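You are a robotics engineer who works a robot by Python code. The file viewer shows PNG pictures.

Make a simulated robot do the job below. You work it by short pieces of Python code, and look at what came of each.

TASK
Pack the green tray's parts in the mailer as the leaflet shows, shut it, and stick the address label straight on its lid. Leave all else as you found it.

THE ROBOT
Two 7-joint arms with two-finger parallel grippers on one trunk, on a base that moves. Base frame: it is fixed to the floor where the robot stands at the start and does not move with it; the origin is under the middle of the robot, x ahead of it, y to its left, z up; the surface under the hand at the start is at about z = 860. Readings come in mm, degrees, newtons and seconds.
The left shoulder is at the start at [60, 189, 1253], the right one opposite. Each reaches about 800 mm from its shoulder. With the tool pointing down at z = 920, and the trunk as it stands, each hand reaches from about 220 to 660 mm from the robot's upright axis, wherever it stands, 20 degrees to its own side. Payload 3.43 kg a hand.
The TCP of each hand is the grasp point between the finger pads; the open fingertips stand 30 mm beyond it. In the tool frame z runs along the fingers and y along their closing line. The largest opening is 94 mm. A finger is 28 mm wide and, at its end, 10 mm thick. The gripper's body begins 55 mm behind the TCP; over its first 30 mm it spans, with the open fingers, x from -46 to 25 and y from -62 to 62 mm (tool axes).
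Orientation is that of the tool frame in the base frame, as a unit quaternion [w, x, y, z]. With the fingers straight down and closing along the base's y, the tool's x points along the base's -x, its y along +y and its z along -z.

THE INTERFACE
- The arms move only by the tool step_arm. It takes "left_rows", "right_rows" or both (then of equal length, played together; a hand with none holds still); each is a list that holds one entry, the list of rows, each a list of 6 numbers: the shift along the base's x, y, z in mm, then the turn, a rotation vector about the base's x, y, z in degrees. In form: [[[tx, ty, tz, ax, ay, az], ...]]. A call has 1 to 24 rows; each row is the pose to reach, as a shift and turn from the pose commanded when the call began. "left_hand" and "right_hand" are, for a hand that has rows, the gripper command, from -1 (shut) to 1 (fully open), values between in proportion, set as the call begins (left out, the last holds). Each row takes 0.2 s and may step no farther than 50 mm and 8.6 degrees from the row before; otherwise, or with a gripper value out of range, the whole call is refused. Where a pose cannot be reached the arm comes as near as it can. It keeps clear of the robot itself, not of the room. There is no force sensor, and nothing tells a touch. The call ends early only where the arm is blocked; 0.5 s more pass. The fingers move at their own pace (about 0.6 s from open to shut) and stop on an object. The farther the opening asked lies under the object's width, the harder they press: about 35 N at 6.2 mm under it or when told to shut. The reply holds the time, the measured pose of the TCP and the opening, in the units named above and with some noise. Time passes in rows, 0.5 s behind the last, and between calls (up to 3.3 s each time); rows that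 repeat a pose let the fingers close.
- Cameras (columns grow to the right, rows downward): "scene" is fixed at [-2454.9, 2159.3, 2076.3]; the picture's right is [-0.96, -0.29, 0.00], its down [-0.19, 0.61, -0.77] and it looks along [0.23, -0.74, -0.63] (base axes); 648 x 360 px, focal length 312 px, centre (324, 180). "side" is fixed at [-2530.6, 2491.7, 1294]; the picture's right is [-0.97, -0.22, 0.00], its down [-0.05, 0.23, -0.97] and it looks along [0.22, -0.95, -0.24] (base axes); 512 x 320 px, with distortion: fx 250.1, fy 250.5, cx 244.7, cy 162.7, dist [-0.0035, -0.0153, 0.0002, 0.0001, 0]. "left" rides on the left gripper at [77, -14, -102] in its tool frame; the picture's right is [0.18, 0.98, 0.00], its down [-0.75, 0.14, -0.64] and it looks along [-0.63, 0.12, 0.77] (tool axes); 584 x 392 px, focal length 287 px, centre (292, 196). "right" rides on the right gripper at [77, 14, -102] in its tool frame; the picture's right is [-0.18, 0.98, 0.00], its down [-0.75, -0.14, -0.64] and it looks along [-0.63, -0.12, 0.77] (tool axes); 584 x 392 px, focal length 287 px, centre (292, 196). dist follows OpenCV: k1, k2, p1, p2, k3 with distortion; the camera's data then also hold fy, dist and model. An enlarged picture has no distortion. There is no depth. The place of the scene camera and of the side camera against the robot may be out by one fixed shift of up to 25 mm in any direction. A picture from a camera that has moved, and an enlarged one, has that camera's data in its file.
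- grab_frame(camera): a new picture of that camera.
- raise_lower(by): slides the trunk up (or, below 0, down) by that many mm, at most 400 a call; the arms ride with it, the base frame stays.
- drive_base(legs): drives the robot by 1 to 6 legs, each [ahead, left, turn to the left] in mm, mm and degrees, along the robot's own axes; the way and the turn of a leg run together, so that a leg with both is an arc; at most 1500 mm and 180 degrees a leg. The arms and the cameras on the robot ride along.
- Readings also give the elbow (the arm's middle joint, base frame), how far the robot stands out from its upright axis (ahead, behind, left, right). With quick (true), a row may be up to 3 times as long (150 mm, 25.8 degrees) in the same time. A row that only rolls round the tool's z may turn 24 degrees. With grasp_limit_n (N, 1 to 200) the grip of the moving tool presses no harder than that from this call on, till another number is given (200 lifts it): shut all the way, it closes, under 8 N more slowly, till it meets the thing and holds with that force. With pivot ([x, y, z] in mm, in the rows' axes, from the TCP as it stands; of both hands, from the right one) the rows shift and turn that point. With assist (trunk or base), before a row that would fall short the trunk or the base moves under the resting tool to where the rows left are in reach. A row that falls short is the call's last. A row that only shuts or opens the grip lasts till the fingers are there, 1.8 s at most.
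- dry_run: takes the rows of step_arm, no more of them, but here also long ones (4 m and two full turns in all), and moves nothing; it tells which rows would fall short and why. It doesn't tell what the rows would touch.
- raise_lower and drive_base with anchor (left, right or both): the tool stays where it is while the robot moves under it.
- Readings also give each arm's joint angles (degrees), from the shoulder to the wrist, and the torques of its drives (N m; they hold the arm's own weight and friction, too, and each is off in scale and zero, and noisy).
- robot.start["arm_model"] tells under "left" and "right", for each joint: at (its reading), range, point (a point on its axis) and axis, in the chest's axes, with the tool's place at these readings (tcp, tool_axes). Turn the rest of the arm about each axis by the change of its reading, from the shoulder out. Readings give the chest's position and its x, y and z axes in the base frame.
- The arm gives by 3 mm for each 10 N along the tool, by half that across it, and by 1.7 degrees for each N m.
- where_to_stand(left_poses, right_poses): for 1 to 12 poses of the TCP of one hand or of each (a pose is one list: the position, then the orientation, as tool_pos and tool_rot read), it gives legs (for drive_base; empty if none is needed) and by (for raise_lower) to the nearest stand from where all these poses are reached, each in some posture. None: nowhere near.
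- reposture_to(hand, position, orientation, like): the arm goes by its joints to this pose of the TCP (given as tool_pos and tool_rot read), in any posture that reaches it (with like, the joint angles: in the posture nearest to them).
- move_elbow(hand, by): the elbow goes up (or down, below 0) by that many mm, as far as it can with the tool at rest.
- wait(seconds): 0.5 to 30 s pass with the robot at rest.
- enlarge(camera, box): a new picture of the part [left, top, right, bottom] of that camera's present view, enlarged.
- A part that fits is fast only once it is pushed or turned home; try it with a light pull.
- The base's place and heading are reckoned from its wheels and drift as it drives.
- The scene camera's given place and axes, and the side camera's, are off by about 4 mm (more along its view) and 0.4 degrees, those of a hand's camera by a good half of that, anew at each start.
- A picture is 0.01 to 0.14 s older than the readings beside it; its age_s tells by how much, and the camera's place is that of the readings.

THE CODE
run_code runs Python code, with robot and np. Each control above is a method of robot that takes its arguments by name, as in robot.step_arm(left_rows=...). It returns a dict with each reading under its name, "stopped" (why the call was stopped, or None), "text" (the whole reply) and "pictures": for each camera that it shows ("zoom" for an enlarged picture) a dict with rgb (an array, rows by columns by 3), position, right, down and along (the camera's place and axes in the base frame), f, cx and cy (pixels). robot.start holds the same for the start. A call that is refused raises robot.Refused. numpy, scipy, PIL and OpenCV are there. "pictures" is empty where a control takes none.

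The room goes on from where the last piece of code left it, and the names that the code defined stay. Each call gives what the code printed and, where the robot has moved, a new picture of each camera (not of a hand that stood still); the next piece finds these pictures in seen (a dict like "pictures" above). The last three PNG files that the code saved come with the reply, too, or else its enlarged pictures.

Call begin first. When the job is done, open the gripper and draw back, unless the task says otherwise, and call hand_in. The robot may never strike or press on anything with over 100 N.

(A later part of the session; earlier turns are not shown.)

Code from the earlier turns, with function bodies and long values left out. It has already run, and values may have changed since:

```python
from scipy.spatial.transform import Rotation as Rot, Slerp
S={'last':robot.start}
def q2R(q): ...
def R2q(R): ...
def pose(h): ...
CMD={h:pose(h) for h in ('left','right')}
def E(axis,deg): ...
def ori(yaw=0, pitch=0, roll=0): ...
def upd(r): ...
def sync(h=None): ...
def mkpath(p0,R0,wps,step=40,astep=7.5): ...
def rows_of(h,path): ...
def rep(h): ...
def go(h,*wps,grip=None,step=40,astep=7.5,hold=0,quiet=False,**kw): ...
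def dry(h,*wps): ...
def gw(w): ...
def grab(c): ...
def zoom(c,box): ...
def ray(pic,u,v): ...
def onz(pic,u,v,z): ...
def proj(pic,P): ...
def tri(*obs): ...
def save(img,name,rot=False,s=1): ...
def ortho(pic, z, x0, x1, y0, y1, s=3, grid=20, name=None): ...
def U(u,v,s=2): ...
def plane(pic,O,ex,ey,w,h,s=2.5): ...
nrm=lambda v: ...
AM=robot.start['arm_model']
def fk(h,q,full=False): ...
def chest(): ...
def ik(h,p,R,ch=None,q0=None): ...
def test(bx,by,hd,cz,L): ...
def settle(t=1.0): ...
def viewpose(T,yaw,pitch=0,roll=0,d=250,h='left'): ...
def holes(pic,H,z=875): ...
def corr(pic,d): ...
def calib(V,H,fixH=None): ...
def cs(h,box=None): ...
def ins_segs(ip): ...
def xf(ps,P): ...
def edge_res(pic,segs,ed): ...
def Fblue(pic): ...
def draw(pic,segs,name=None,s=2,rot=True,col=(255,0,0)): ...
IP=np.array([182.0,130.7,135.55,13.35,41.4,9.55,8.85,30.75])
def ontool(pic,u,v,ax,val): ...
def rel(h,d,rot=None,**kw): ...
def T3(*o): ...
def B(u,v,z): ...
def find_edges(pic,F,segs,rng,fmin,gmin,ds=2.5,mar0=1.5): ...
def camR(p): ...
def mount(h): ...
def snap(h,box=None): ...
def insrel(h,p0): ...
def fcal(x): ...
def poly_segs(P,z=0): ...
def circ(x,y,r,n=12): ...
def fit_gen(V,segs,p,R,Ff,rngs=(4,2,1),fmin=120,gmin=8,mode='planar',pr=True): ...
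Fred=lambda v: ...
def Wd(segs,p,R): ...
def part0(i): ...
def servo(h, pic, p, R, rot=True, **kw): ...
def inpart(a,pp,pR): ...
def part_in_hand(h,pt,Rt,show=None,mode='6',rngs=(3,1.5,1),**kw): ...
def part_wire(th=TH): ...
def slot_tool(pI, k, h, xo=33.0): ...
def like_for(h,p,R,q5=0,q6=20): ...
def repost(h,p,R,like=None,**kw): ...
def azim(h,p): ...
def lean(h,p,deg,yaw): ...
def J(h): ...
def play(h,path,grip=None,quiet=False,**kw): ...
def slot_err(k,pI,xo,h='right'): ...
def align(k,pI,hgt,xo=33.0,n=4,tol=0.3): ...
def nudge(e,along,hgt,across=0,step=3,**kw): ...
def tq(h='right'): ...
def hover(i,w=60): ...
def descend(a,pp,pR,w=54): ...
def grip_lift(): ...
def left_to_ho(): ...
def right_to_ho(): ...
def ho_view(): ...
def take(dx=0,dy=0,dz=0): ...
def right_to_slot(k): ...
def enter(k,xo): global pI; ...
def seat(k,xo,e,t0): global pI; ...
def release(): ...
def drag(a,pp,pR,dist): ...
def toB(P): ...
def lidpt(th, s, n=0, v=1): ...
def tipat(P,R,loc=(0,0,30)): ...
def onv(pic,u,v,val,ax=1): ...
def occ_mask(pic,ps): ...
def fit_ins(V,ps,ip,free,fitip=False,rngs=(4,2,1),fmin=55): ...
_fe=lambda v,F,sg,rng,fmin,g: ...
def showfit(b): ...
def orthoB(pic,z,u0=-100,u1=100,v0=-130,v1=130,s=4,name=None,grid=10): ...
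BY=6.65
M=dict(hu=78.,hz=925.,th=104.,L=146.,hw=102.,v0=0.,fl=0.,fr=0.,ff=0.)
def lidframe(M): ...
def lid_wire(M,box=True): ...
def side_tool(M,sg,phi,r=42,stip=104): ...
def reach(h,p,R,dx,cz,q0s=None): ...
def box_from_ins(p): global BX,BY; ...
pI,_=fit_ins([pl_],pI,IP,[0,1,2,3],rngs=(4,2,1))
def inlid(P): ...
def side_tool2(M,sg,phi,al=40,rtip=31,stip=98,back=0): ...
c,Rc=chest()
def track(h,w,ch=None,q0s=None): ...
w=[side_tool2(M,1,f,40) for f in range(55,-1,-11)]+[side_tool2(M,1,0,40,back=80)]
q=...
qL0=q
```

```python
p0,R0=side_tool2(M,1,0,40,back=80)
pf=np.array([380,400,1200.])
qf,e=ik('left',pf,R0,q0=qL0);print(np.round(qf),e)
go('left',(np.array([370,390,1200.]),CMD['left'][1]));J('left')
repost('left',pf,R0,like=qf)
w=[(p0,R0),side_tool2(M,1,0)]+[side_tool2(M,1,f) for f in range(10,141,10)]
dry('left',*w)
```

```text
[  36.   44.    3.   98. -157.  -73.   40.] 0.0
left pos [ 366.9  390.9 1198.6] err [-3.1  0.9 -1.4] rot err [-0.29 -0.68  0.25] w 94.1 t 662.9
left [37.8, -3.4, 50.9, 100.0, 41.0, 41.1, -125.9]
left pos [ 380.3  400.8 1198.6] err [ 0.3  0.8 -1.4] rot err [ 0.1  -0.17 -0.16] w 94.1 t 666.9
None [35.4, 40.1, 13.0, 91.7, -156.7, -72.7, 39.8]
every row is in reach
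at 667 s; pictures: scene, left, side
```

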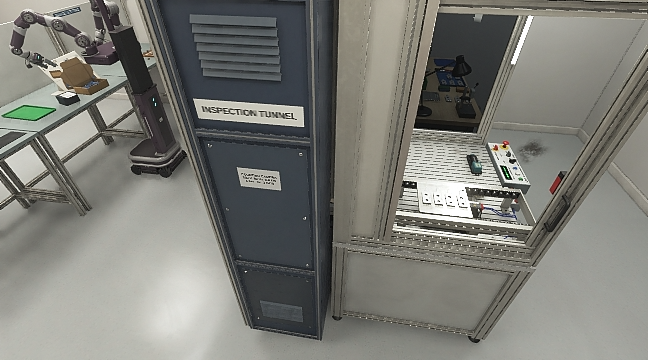

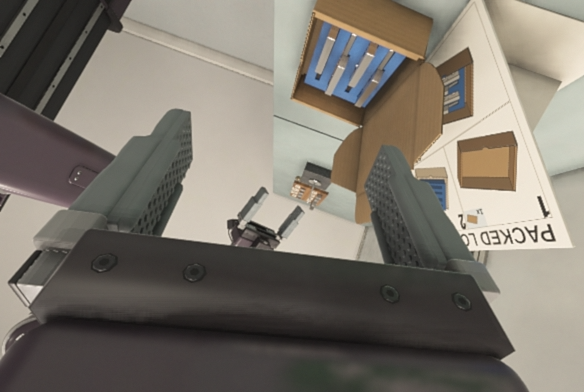

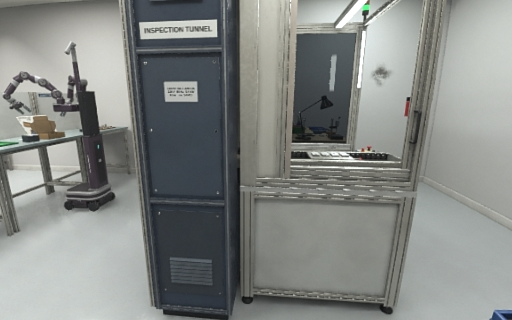

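```python
go('left',(p0+np.array([-30,30,30]),R0),(p0,R0),side_tool2(M,1,0,back=55),grip=gw(50));settle(1)
pl_=cs('left');pr_=cs('right');J('left')
draw(pl_,lid_wire(M),'a.png')
draw(pr_,lid_wire(M),'b.png')
```

```text
left pos [ 542.3  292.  1082.1] err [-0.39 -0.65 -1.7 ] rot err [-0.07 -0.15 -0.07] w 50.5 t 669.0
left [13.9, 70.2, 7.7, 61.4, -144.3, -71.1, 54.8]
at 670 s; pictures: scene, left, side, a.png, b.png
```

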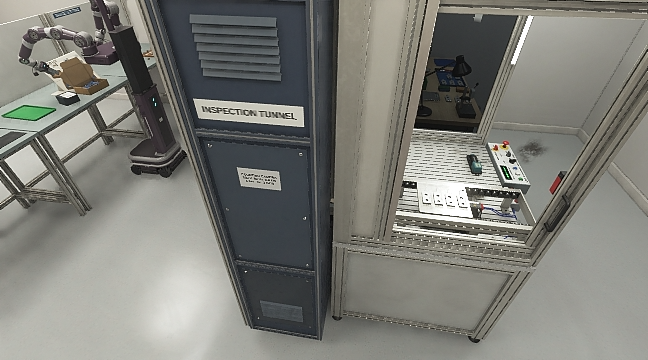

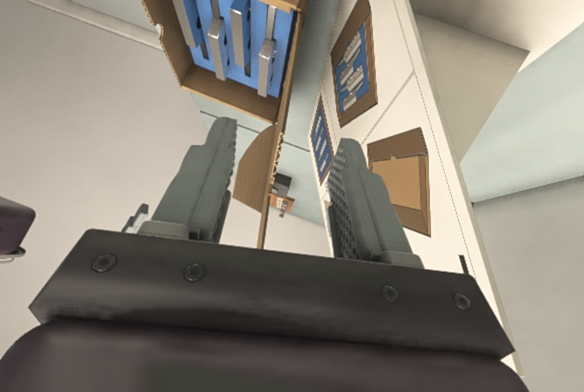

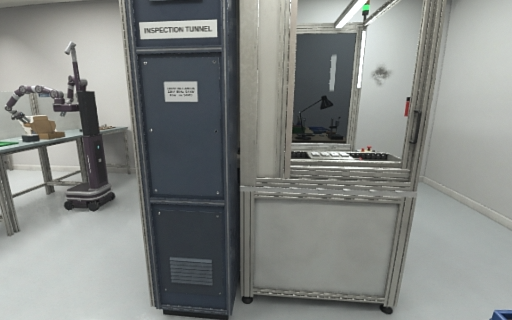

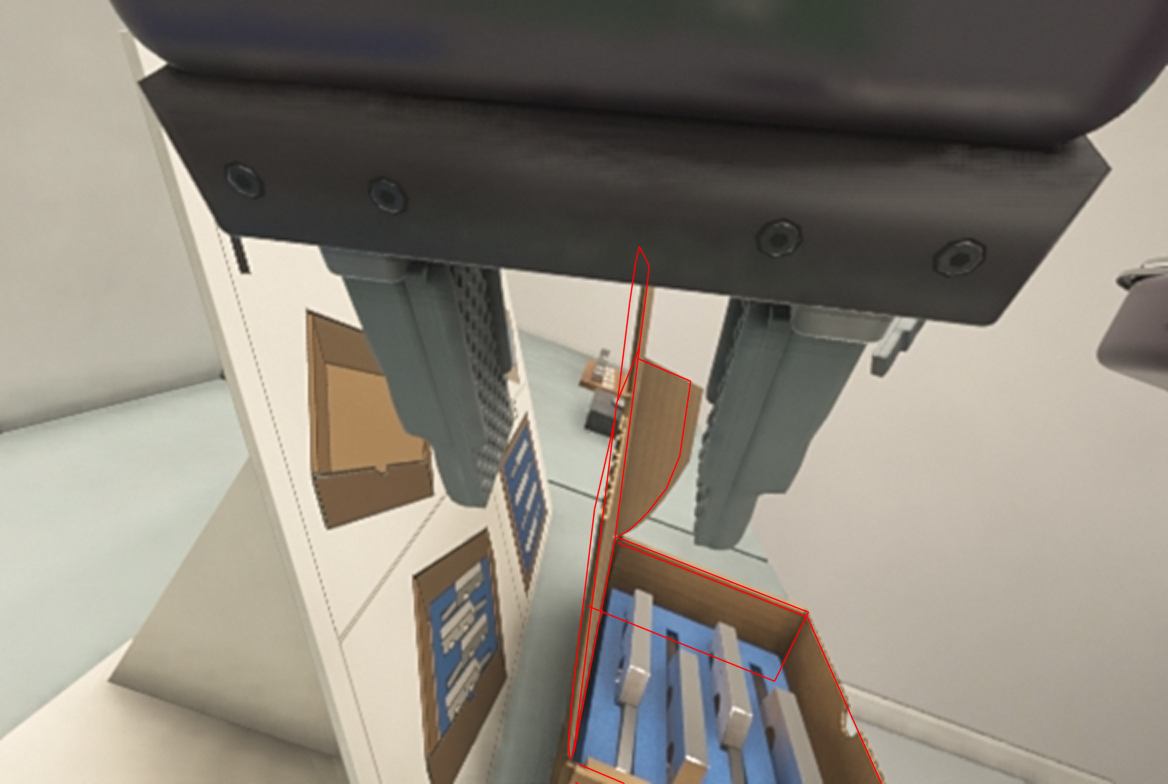

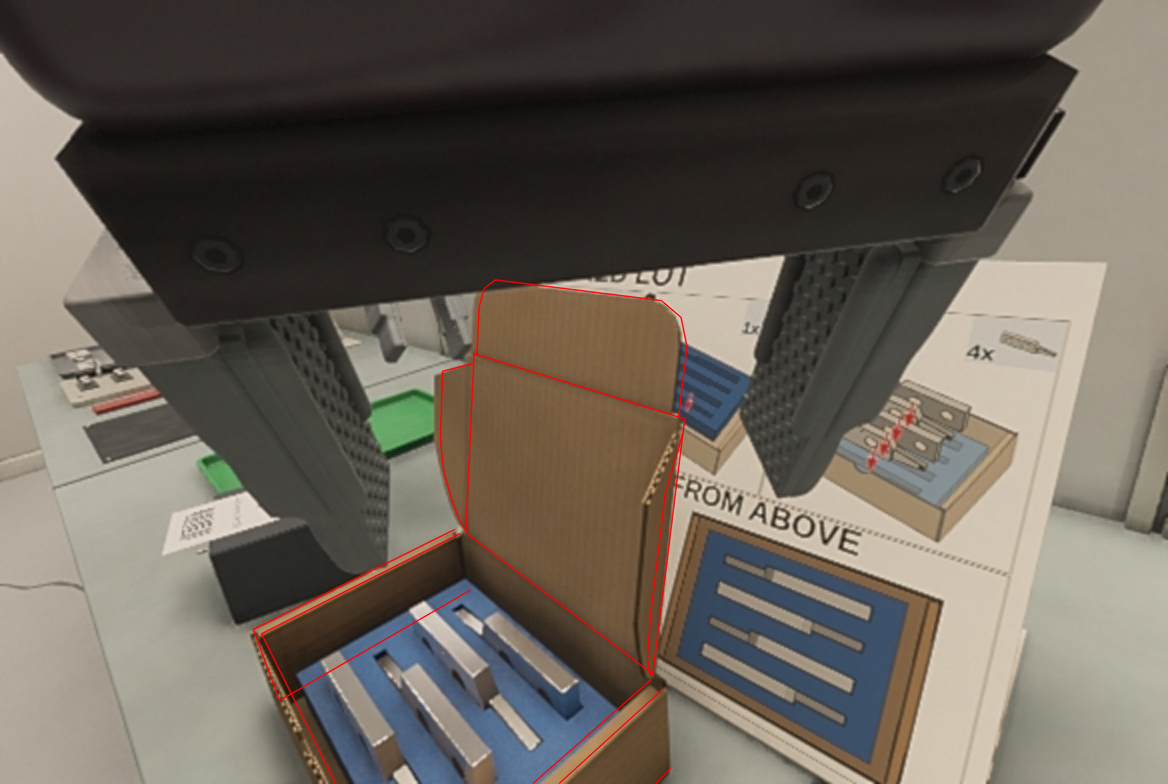

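```python
M['th']=102.0
go('left',side_tool2(M,1,0),step=20)
rel('left',[0,0,0],grip=-1,hold=4,grasp_limit_n=200)
settle(.5);a0=cs('right')
go('left',*[side_tool2(M,1,f) for f in range(5,61,5)],astep=5.5);settle(.7)
pl_=cs('left');pr_=cs('right');J('left')
M['fl']=60
draw(a0,lid_wire(M),'c.png')
draw(pl_,lid_wire(M),'a.png')
draw(pr_,lid_wire(M),'b.png')
```

```text
left pos [ 531.7  255.2 1041.4] err [-0.72 -1.52 -1.94] rot err [ 0.1   0.18 -0.12] w 50.5 t 671.0
left pos [ 531.9  255.2 1041.5] err [-0.52 -1.52 -1.84] rot err [0.11 0.24 0.04] w 5.8 t 672.3
left pos [ 490.9  229.6 1052.4] err [-0.28  0.17  0.01] rot err [-0.17  0.22  0.1 ] w 5.8 t 675.6
left [2.3, 32.8, 47.2, 91.7, -60.5, -25.1, 27.3]
at 676 s; pictures: scene, left, side, c.png, a.png, b.png
```

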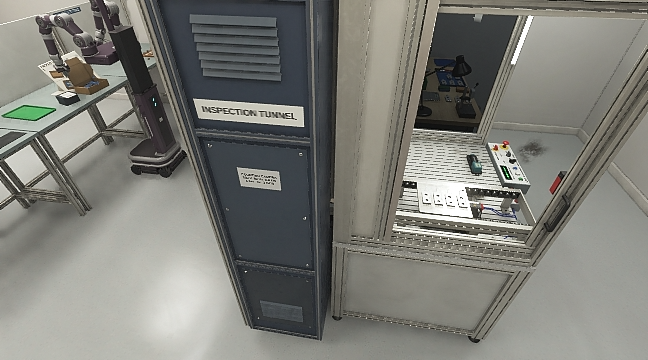

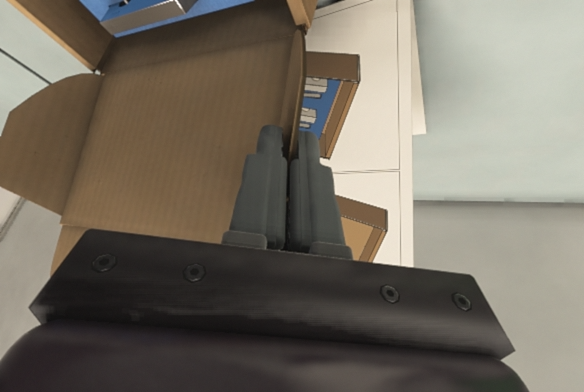

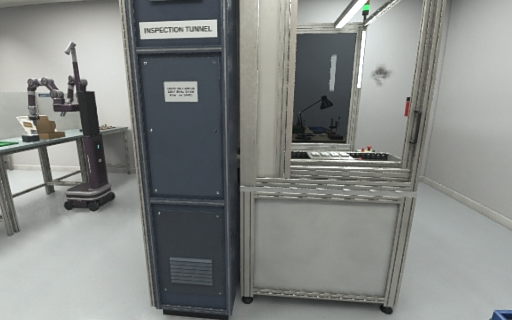

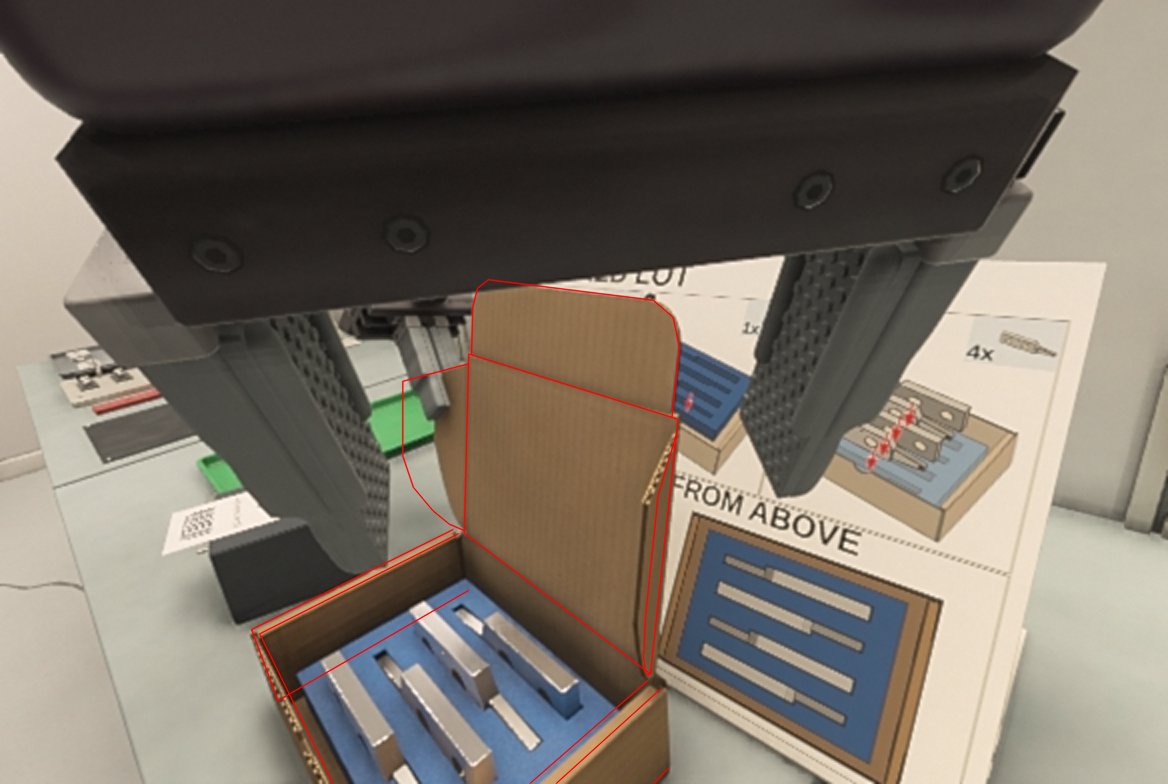

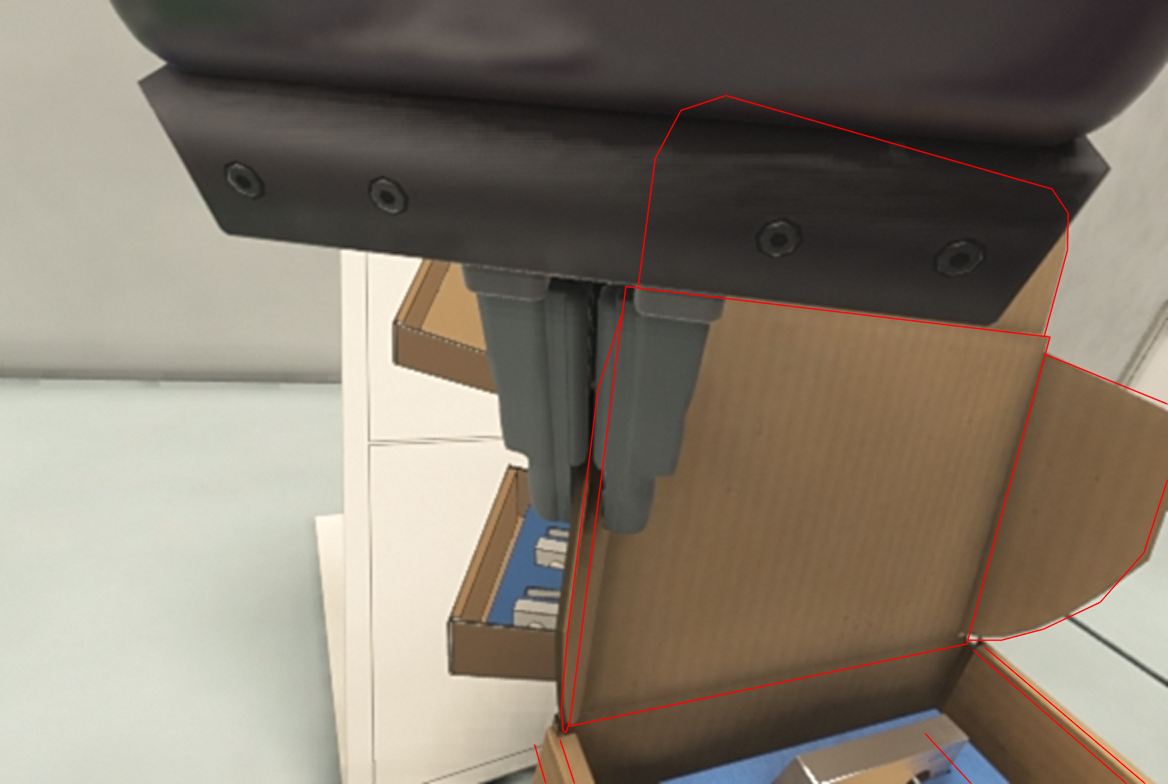

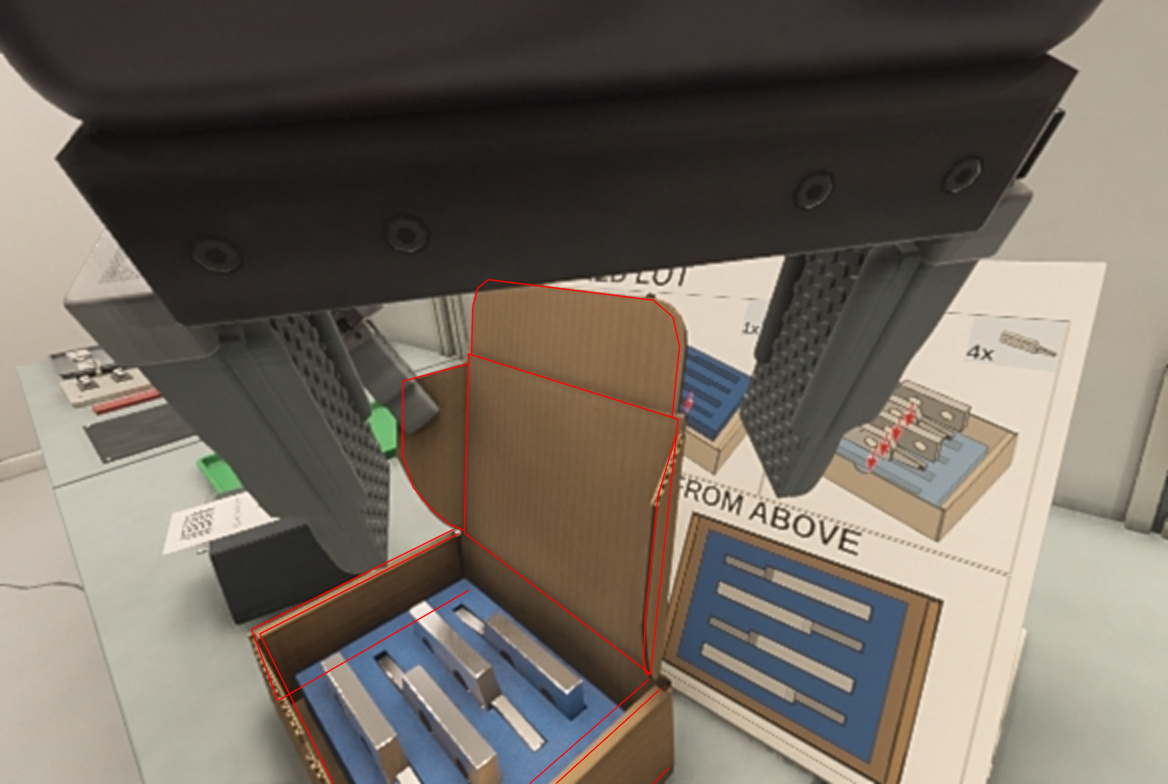

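```python
go('left',*[side_tool2(M,1,f) for f in range(64,101,4)],astep=5.5);settle(.7)
a0=cs('right');J('left');M['fl']=100
draw(a0,lid_wire(M),'c.png')
go('left',*[side_tool2(M,1,f) for f in range(104,125,4)],astep=5.5);settle(.7)
pl_=cs('left');pr_=cs('right');J('left')
M['fl']=124
draw(pl_,lid_wire(M),'a.png')
draw(pr_,lid_wire(M),'b.png')
```

```text
left pos [ 488.4  194.1 1052.7] err [ 1.32 -1.2  -0.93] rot err [-0.08  0.09  0.09] w 5.8 t 678.8
left [-20.4, 25.8, 56.2, 88.5, 41.0, -20.4, -17.2]
left pos [ 495.   174.9 1051.4] err [-0.73 -1.43 -0.6 ] rot err [-0.16  0.07  0.03] w 5.8 t 681.6
left [-29.9, 43.8, 31.3, 93.5, 89.9, -28.4, -36.1]
at 682 s; pictures: scene, left, side, c.png, a.png, b.png
```

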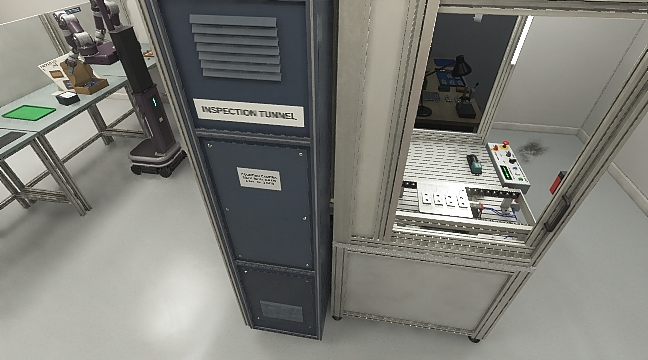

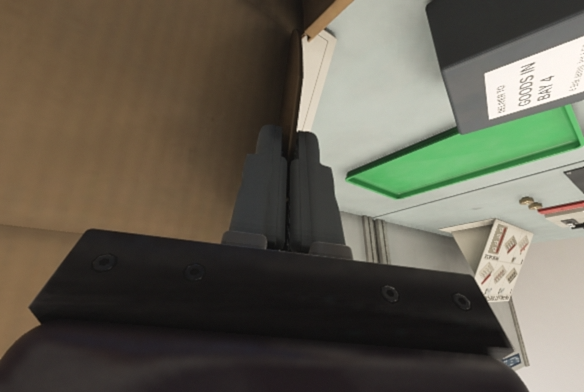

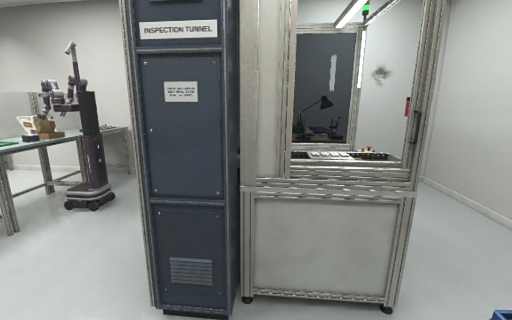

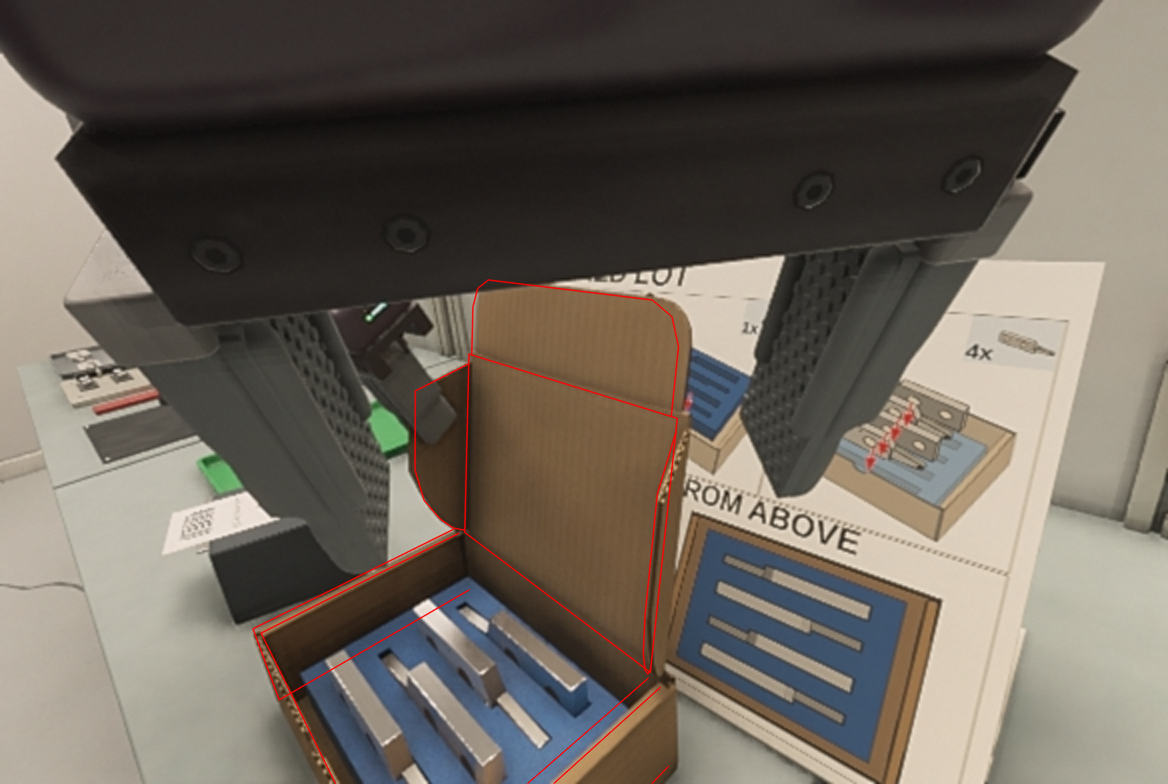

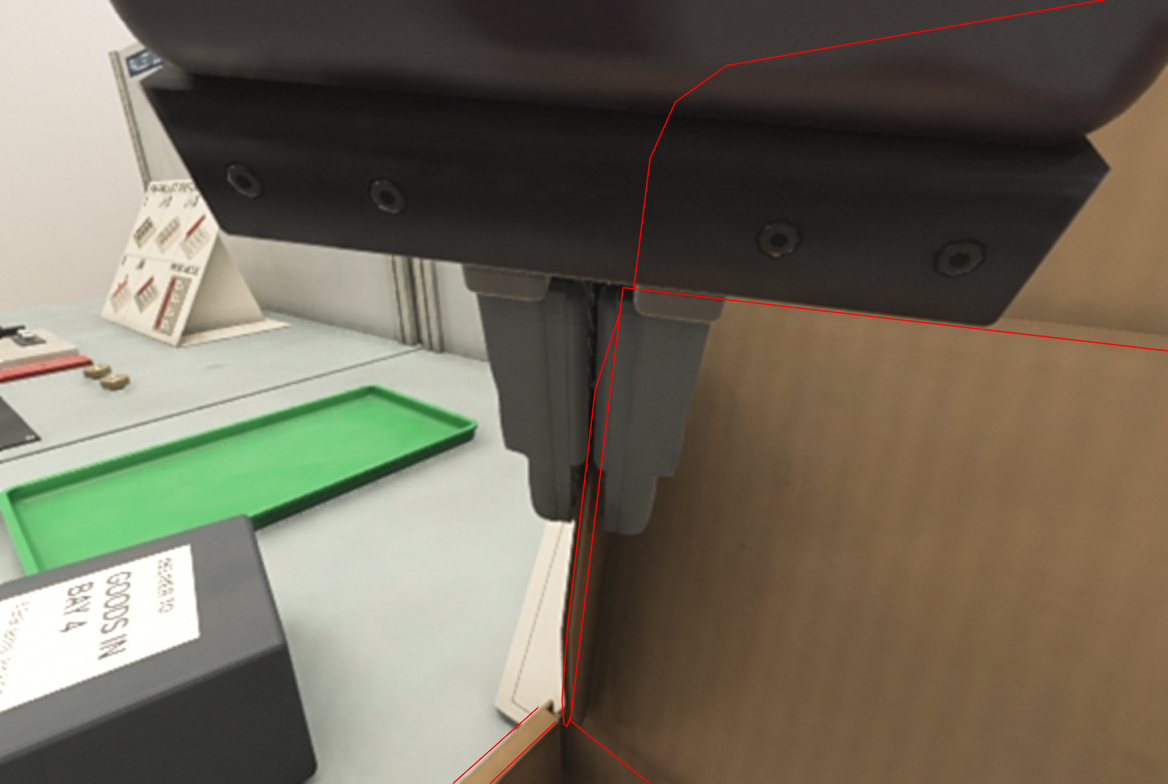

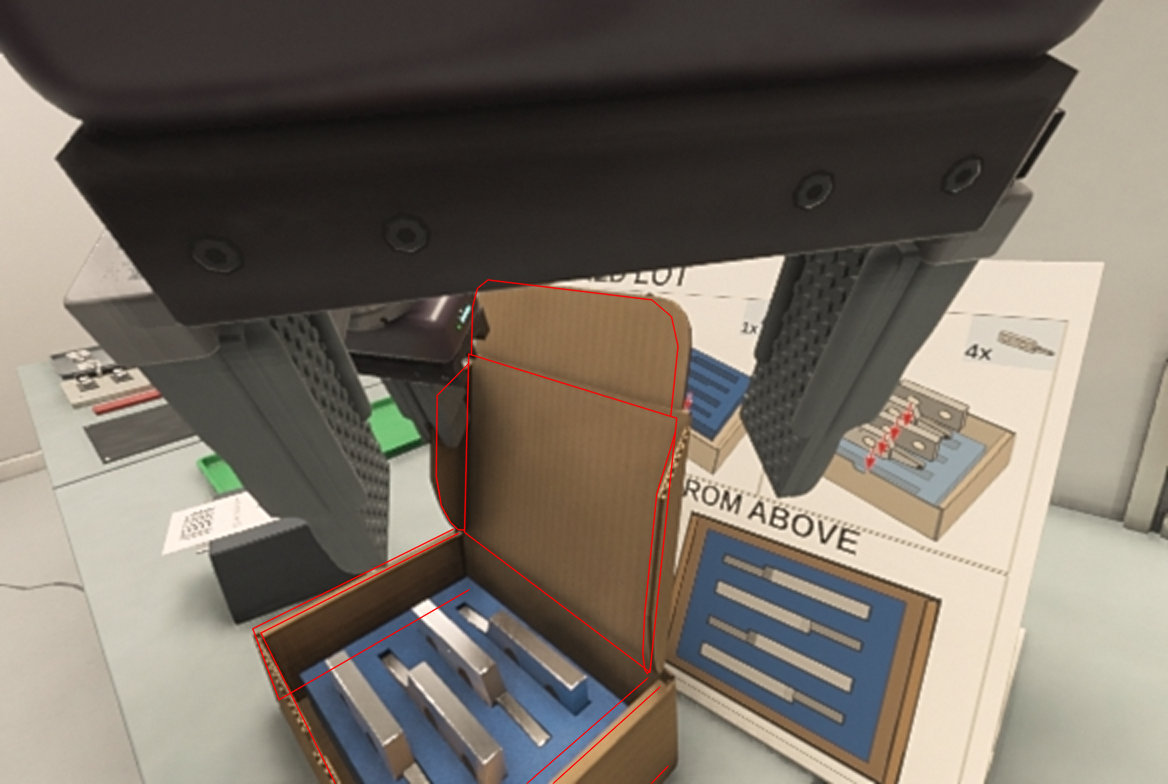

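```python
go('left',*[side_tool2(M,1,f) for f in (128,132,136)],astep=5.5);settle(1)
a0=cs('right');J('left');M['fl']=136
draw(a0,lid_wire(M),'c.png')
go('left',*[side_tool2(M,1,f) for f in range(132,87,-4)],astep=5.5)
rel('left',[0,0,0],grip=gw(60),hold=3);settle(1)
pl_=cs('left');pr_=cs('right');J('left')
M['fl']=88
draw(pl_,lid_wire(M),'a.png')
draw(pr_,lid_wire(M),'b.png')
```

```text
left pos [ 503.   170.1 1049.8] err [ 0.26  1.47 -0.8 ] rot err [ 0.16 -0.06  0.05] w 5.8 t 683.3
left [-32.5, 51.7, 22.5, 89.9, 110.3, -35.2, -44.5]
left pos [ 485.2  206.8 1053.7] err [-0.62  1.07 -0.09] rot err [0.3  0.25 0.4 ] w 5.8 t 687.1
left pos [ 485.1  206.7 1053.7] err [-0.72  0.97 -0.09] rot err [-0.14  0.24 -0.18] w 59.9 t 688.2
left [-13.3, 18.1, 65.9, 84.5, 8.8, -16.5, -2.5]
at 689 s; pictures: scene, left, side, c.png, a.png, b.png
```

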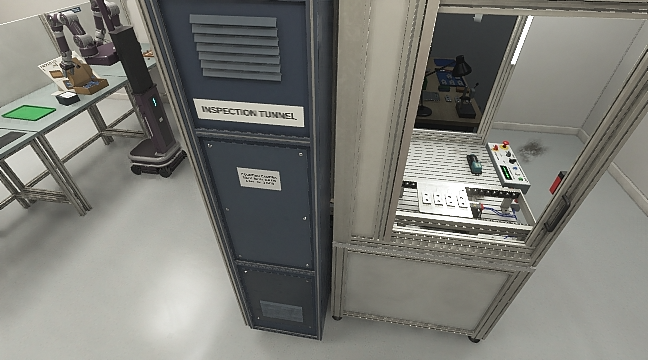

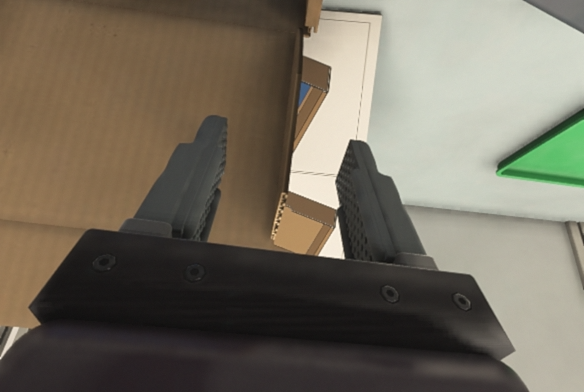

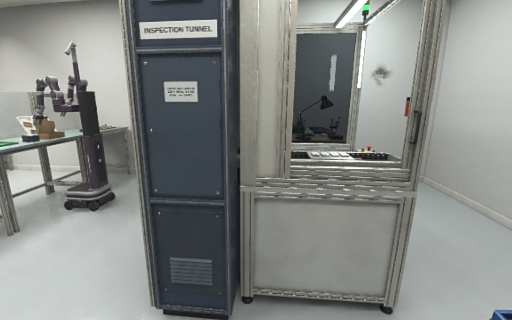

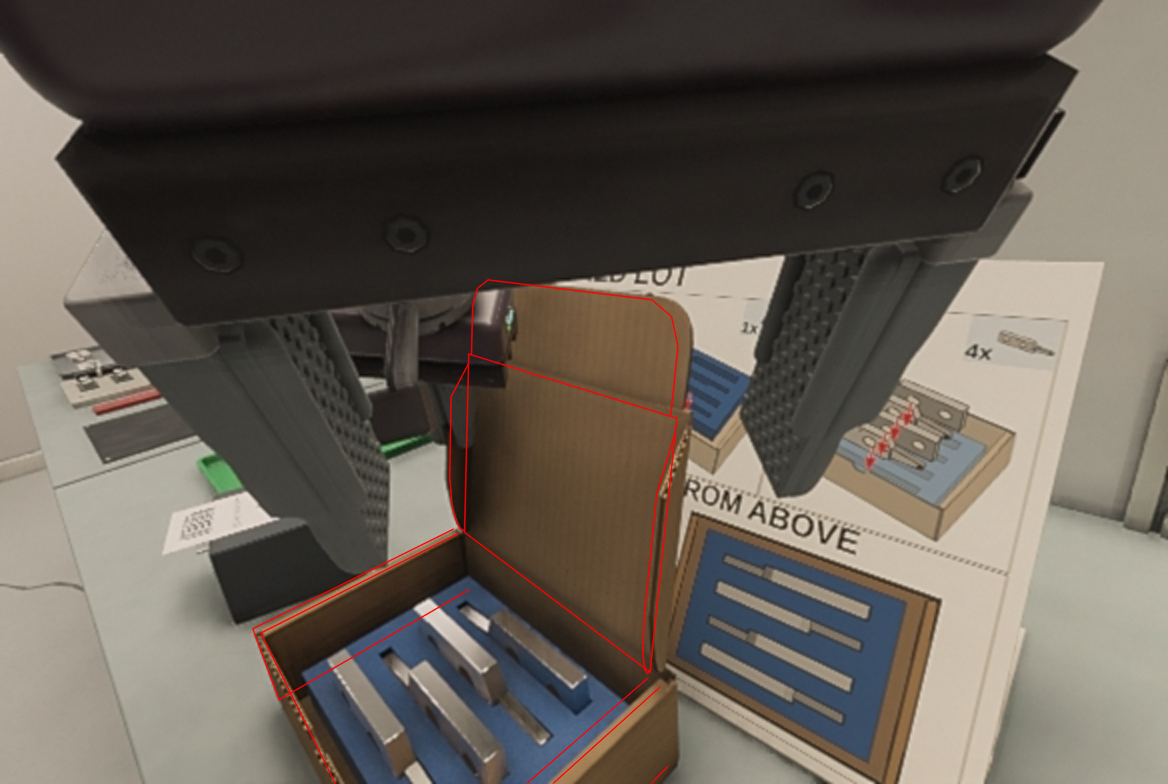

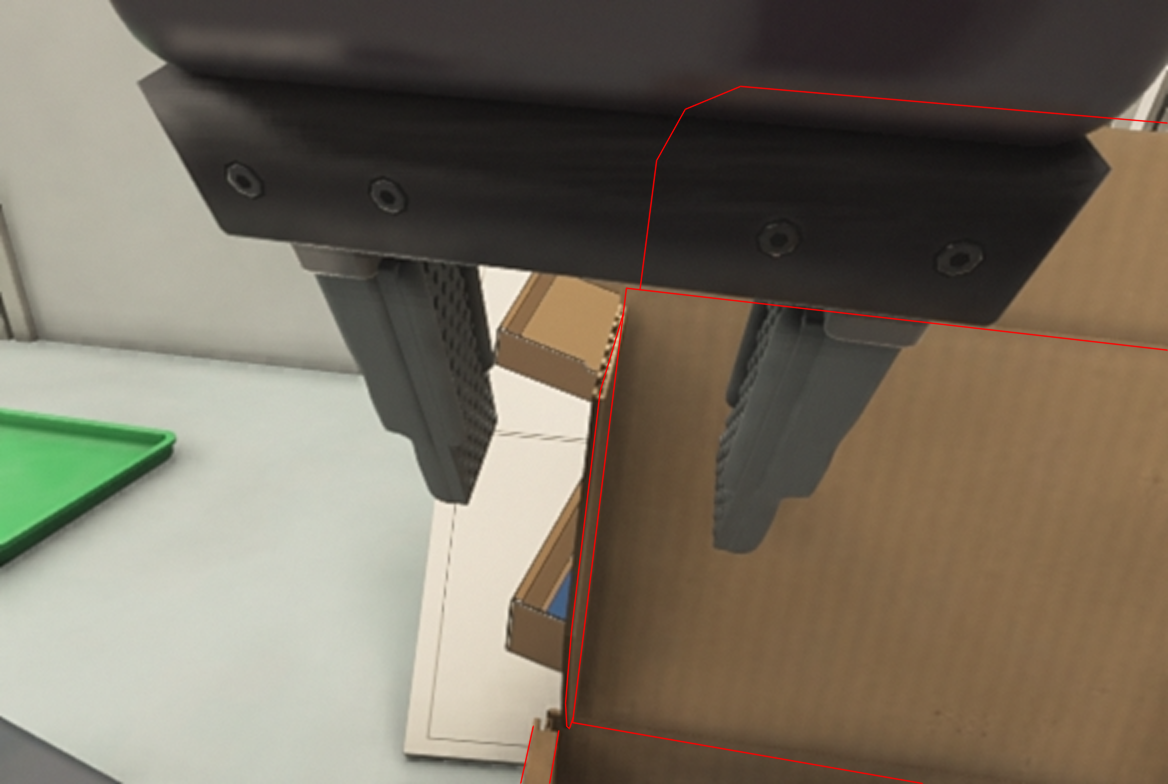

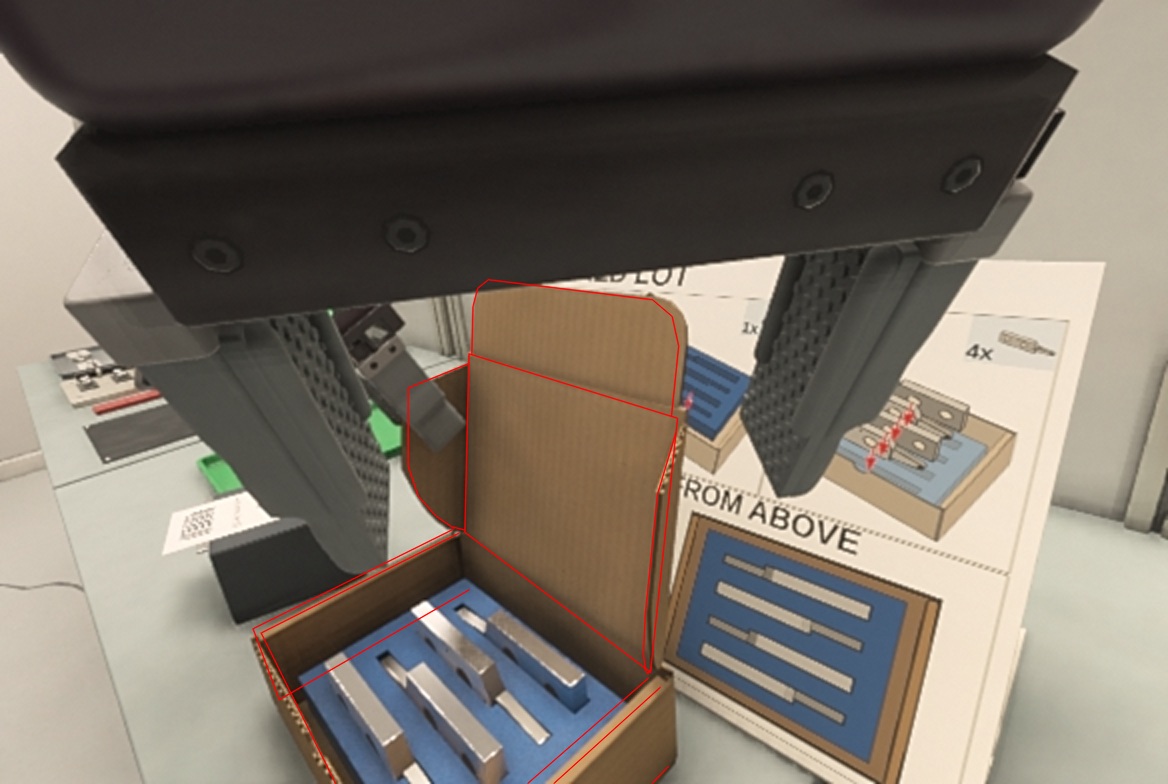

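```python
go('left',side_tool2(M,1,88,back=70),grip=1)
p,R=CMD['left']
go('left',(B(-30,105,1130),ori(BY,30)));settle(1);J('left')
pl_=cs('left');pr_=cs('right')
pI,_=fit_ins([pl_],pI,IP,[0,1,2,3],rngs=(4,2,1))
pIr,_=fit_ins([pr_],pI,IP,[0,1,2,3],rngs=(4,2,1))
box_from_ins(pI)
draw(pl_,lid_wire(M),'a.png')
draw(pr_,lid_wire(M),'b.png')
```

```text
left pos [ 452.   205.4 1116.1] err [-0.95 -0.22  0.51] rot err [-0.14  0.24 -0.18] w 93.4 t 690.1
left pos [ 401.2  202.5 1129.6] err [-0.6  -1.66 -0.4 ] rot err [0.11 0.1  0.17] w 93.4 t 691.1
left [-18.1, -5.2, 65.4, 112.3, 17.7, -22.6, -4.7]
Traceback (most recent call last):
  File "code130", line 6, in <module>
    pI,_=fit_ins([pl_],pI,IP,[0,1,2,3],rngs=(4,2,1))
         ~~~~~~~^^^^^^^^^^^^^^^^^^^^^^^^^^^^^^^^^^^^
  File "code91", line 24, in fit_ins
    s=least_squares(f,ps[free],loss='cauchy',f_scale=0.2*rng);ps=un(s.x)
  File "code91", line 23, in <lambda>
    f=lambda x:np.concatenate([edge_res(v,xf(un(x),ins_segs(ip)),e) for v,e in zip(V,eds) if e])
               ~~~~~~~~~~~~~~^^^^^^^^^^^^^^^^^^^^^^^^^^^^^^^^^^^^^^^^^^^^^^^^^^^^^^^^^^^^^^^^^^^
ValueError: need at least one array to concatenate
at 692 s; pictures: scene, left, side
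```

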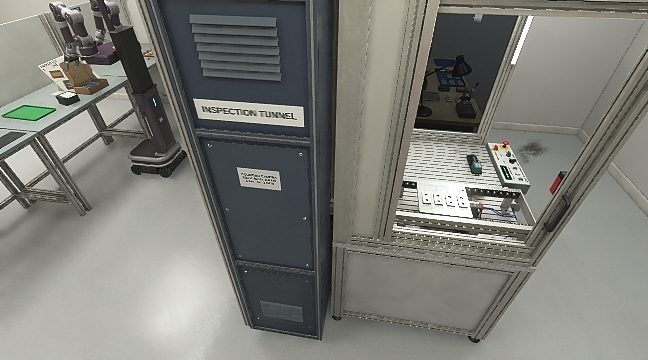

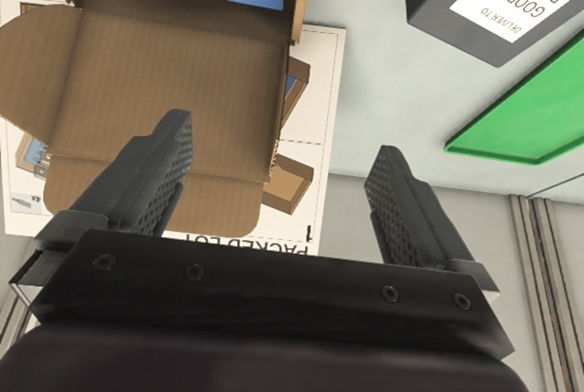

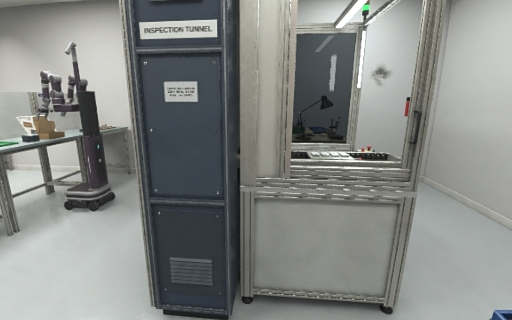

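```python
go('left',(B(-10,114,1140),ori(BY,12)));settle(1);J('left')
pl_=cs('left');pr_=cs('right')
pIl,_=fit_ins([pl_],pI,IP,[0,1,2,3],rngs=(4,2,1))
pIr,_=fit_ins([pr_],pI,IP,[0,1,2,3],rngs=(4,2,1))
print(toB(pl_['position']))
zl=cs('left',[200,0,400,200])
save(zl,'a.png',True,2)
draw(pl_,lid_wire(M),'b.png')
```

```text
left pos [ 422.6  214.3 1139.7] err [ 1.29  0.12 -0.3 ] rot err [0.14 0.17 0.07] w 93.4 t 694.0
left [-12.5, 29.6, 10.8, 129.7, 42.0, -2.5, -34.4]
ins [440.89 100.51 893.51 -85.82] n [157] med 0.26
ins [440.39 100.87 893.21 -84.47] n [343] med 0.26
[-103.9   102.03 1219.61]
at 695 s; pictures: scene, left, side, a.png, b.png
```

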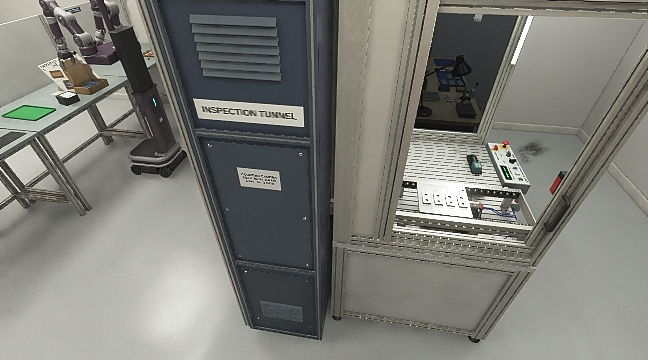

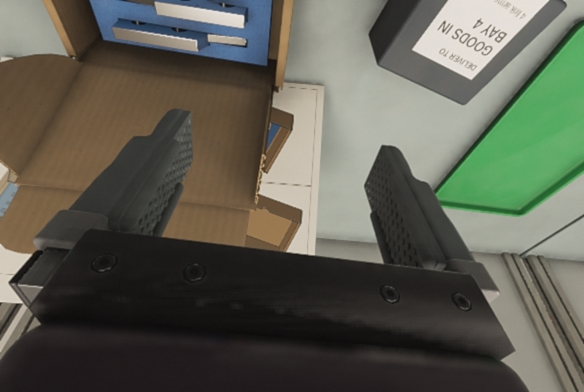

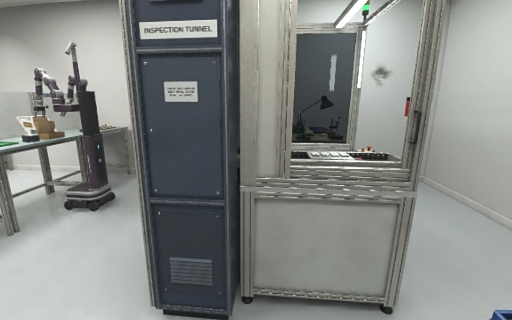

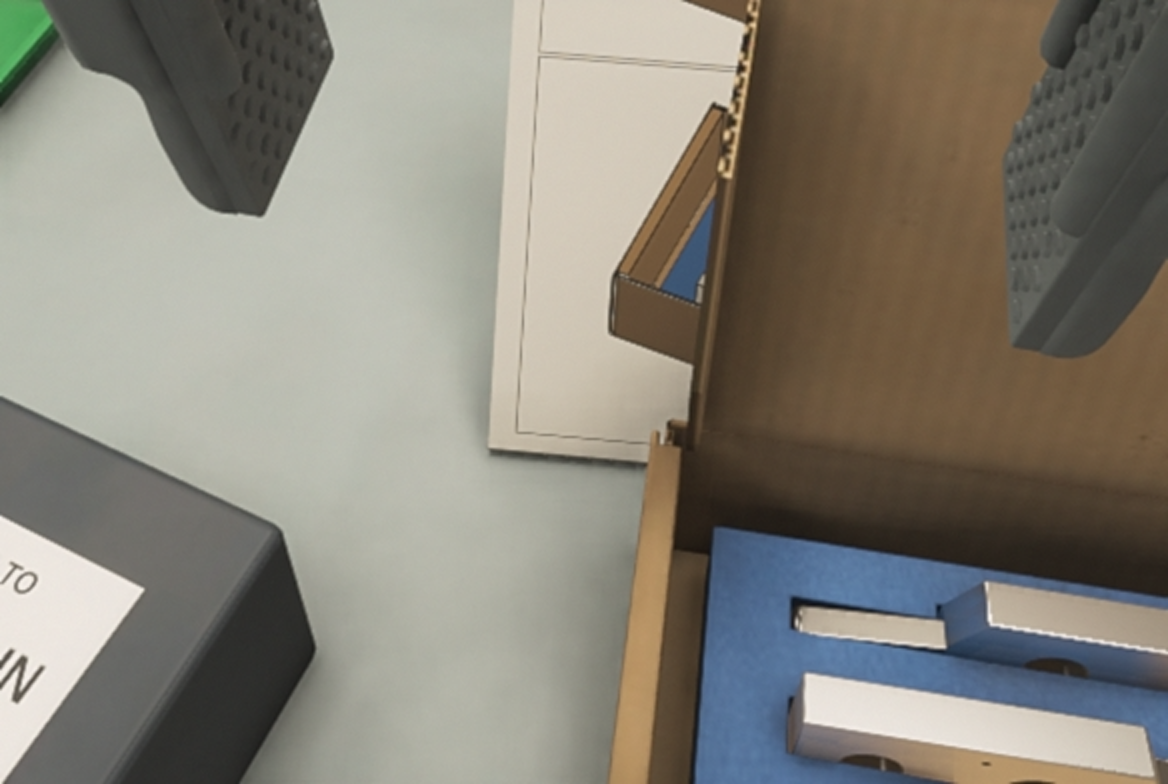

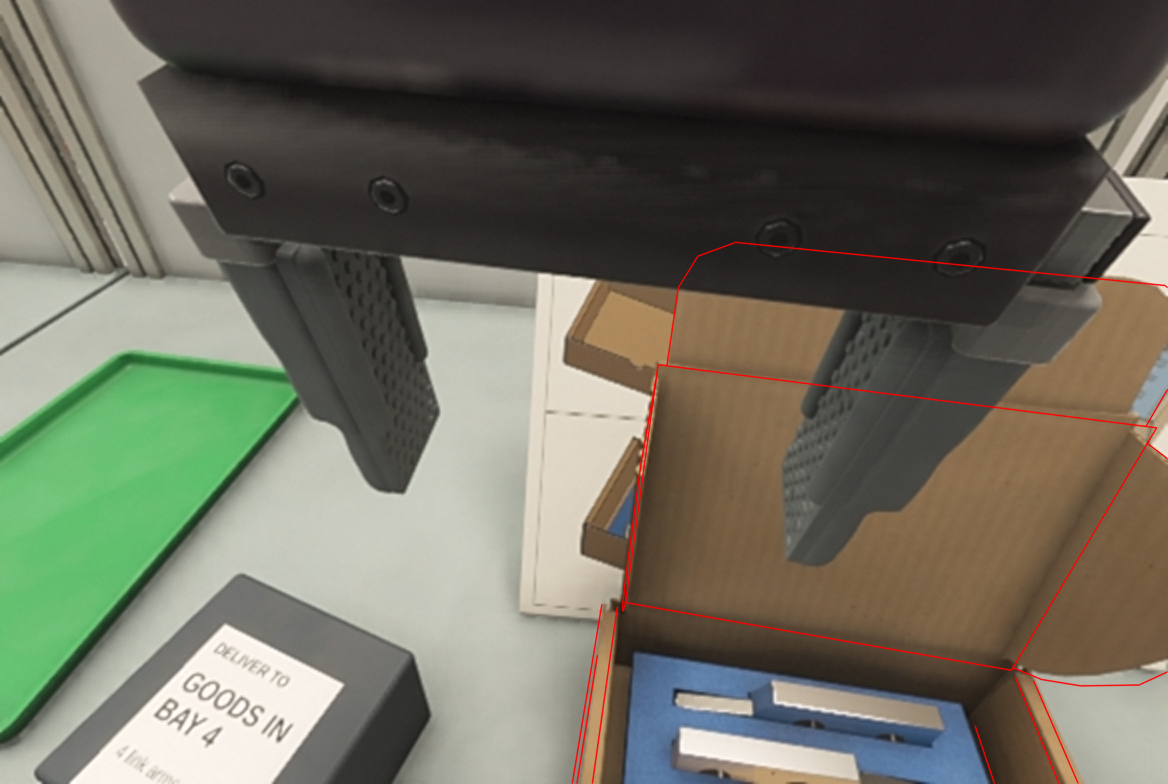

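```python
t=(B(-20,190,1140),ori(BY-58,30))
dry('left',(B(-10,140,1140),ori(BY-20,25)),t)
go('left',(B(-10,140,1140),ori(BY-20,25)),t);settle(1);J('left')
pl_=cs('left');pr_=cs('right')
pIl,_=fit_ins([pl_],pIr,IP,[0,1,2,3],rngs=(4,2,1))
pI,_=fit_ins([pl_,pr_],pIr,IP,[0,1,2,3],rngs=(4,2,1))
box_from_ins(pI);M['fl']=90
zl=cs('left',[140,20,420,260]);zr=cs('right',[200,20,480,260])
draw(zl,lid_wire(M),'a.png',s=2)
draw(zr,lid_wire(M),'b.png',s=2)
```

```text
every row is in reach
left pos [ 406.2  290.4 1140. ] err [-1.22  0.83  0.  ] rot err [0.08 0.04 0.08] w 93.4 t 697.6
left [20.5, -4.4, 74.4, 85.8, 58.8, 35.6, -135.5]
ins [443.71 100.37 893.77 -85.48] n [386] med 0.35
ins [441.31  98.56 892.19 -84.49] n [190, 353] med 0.61
box [438.74  97.64   0.  ] 5.7785669758345115
at 699 s; pictures: scene, left, side, a.png, b.png
```

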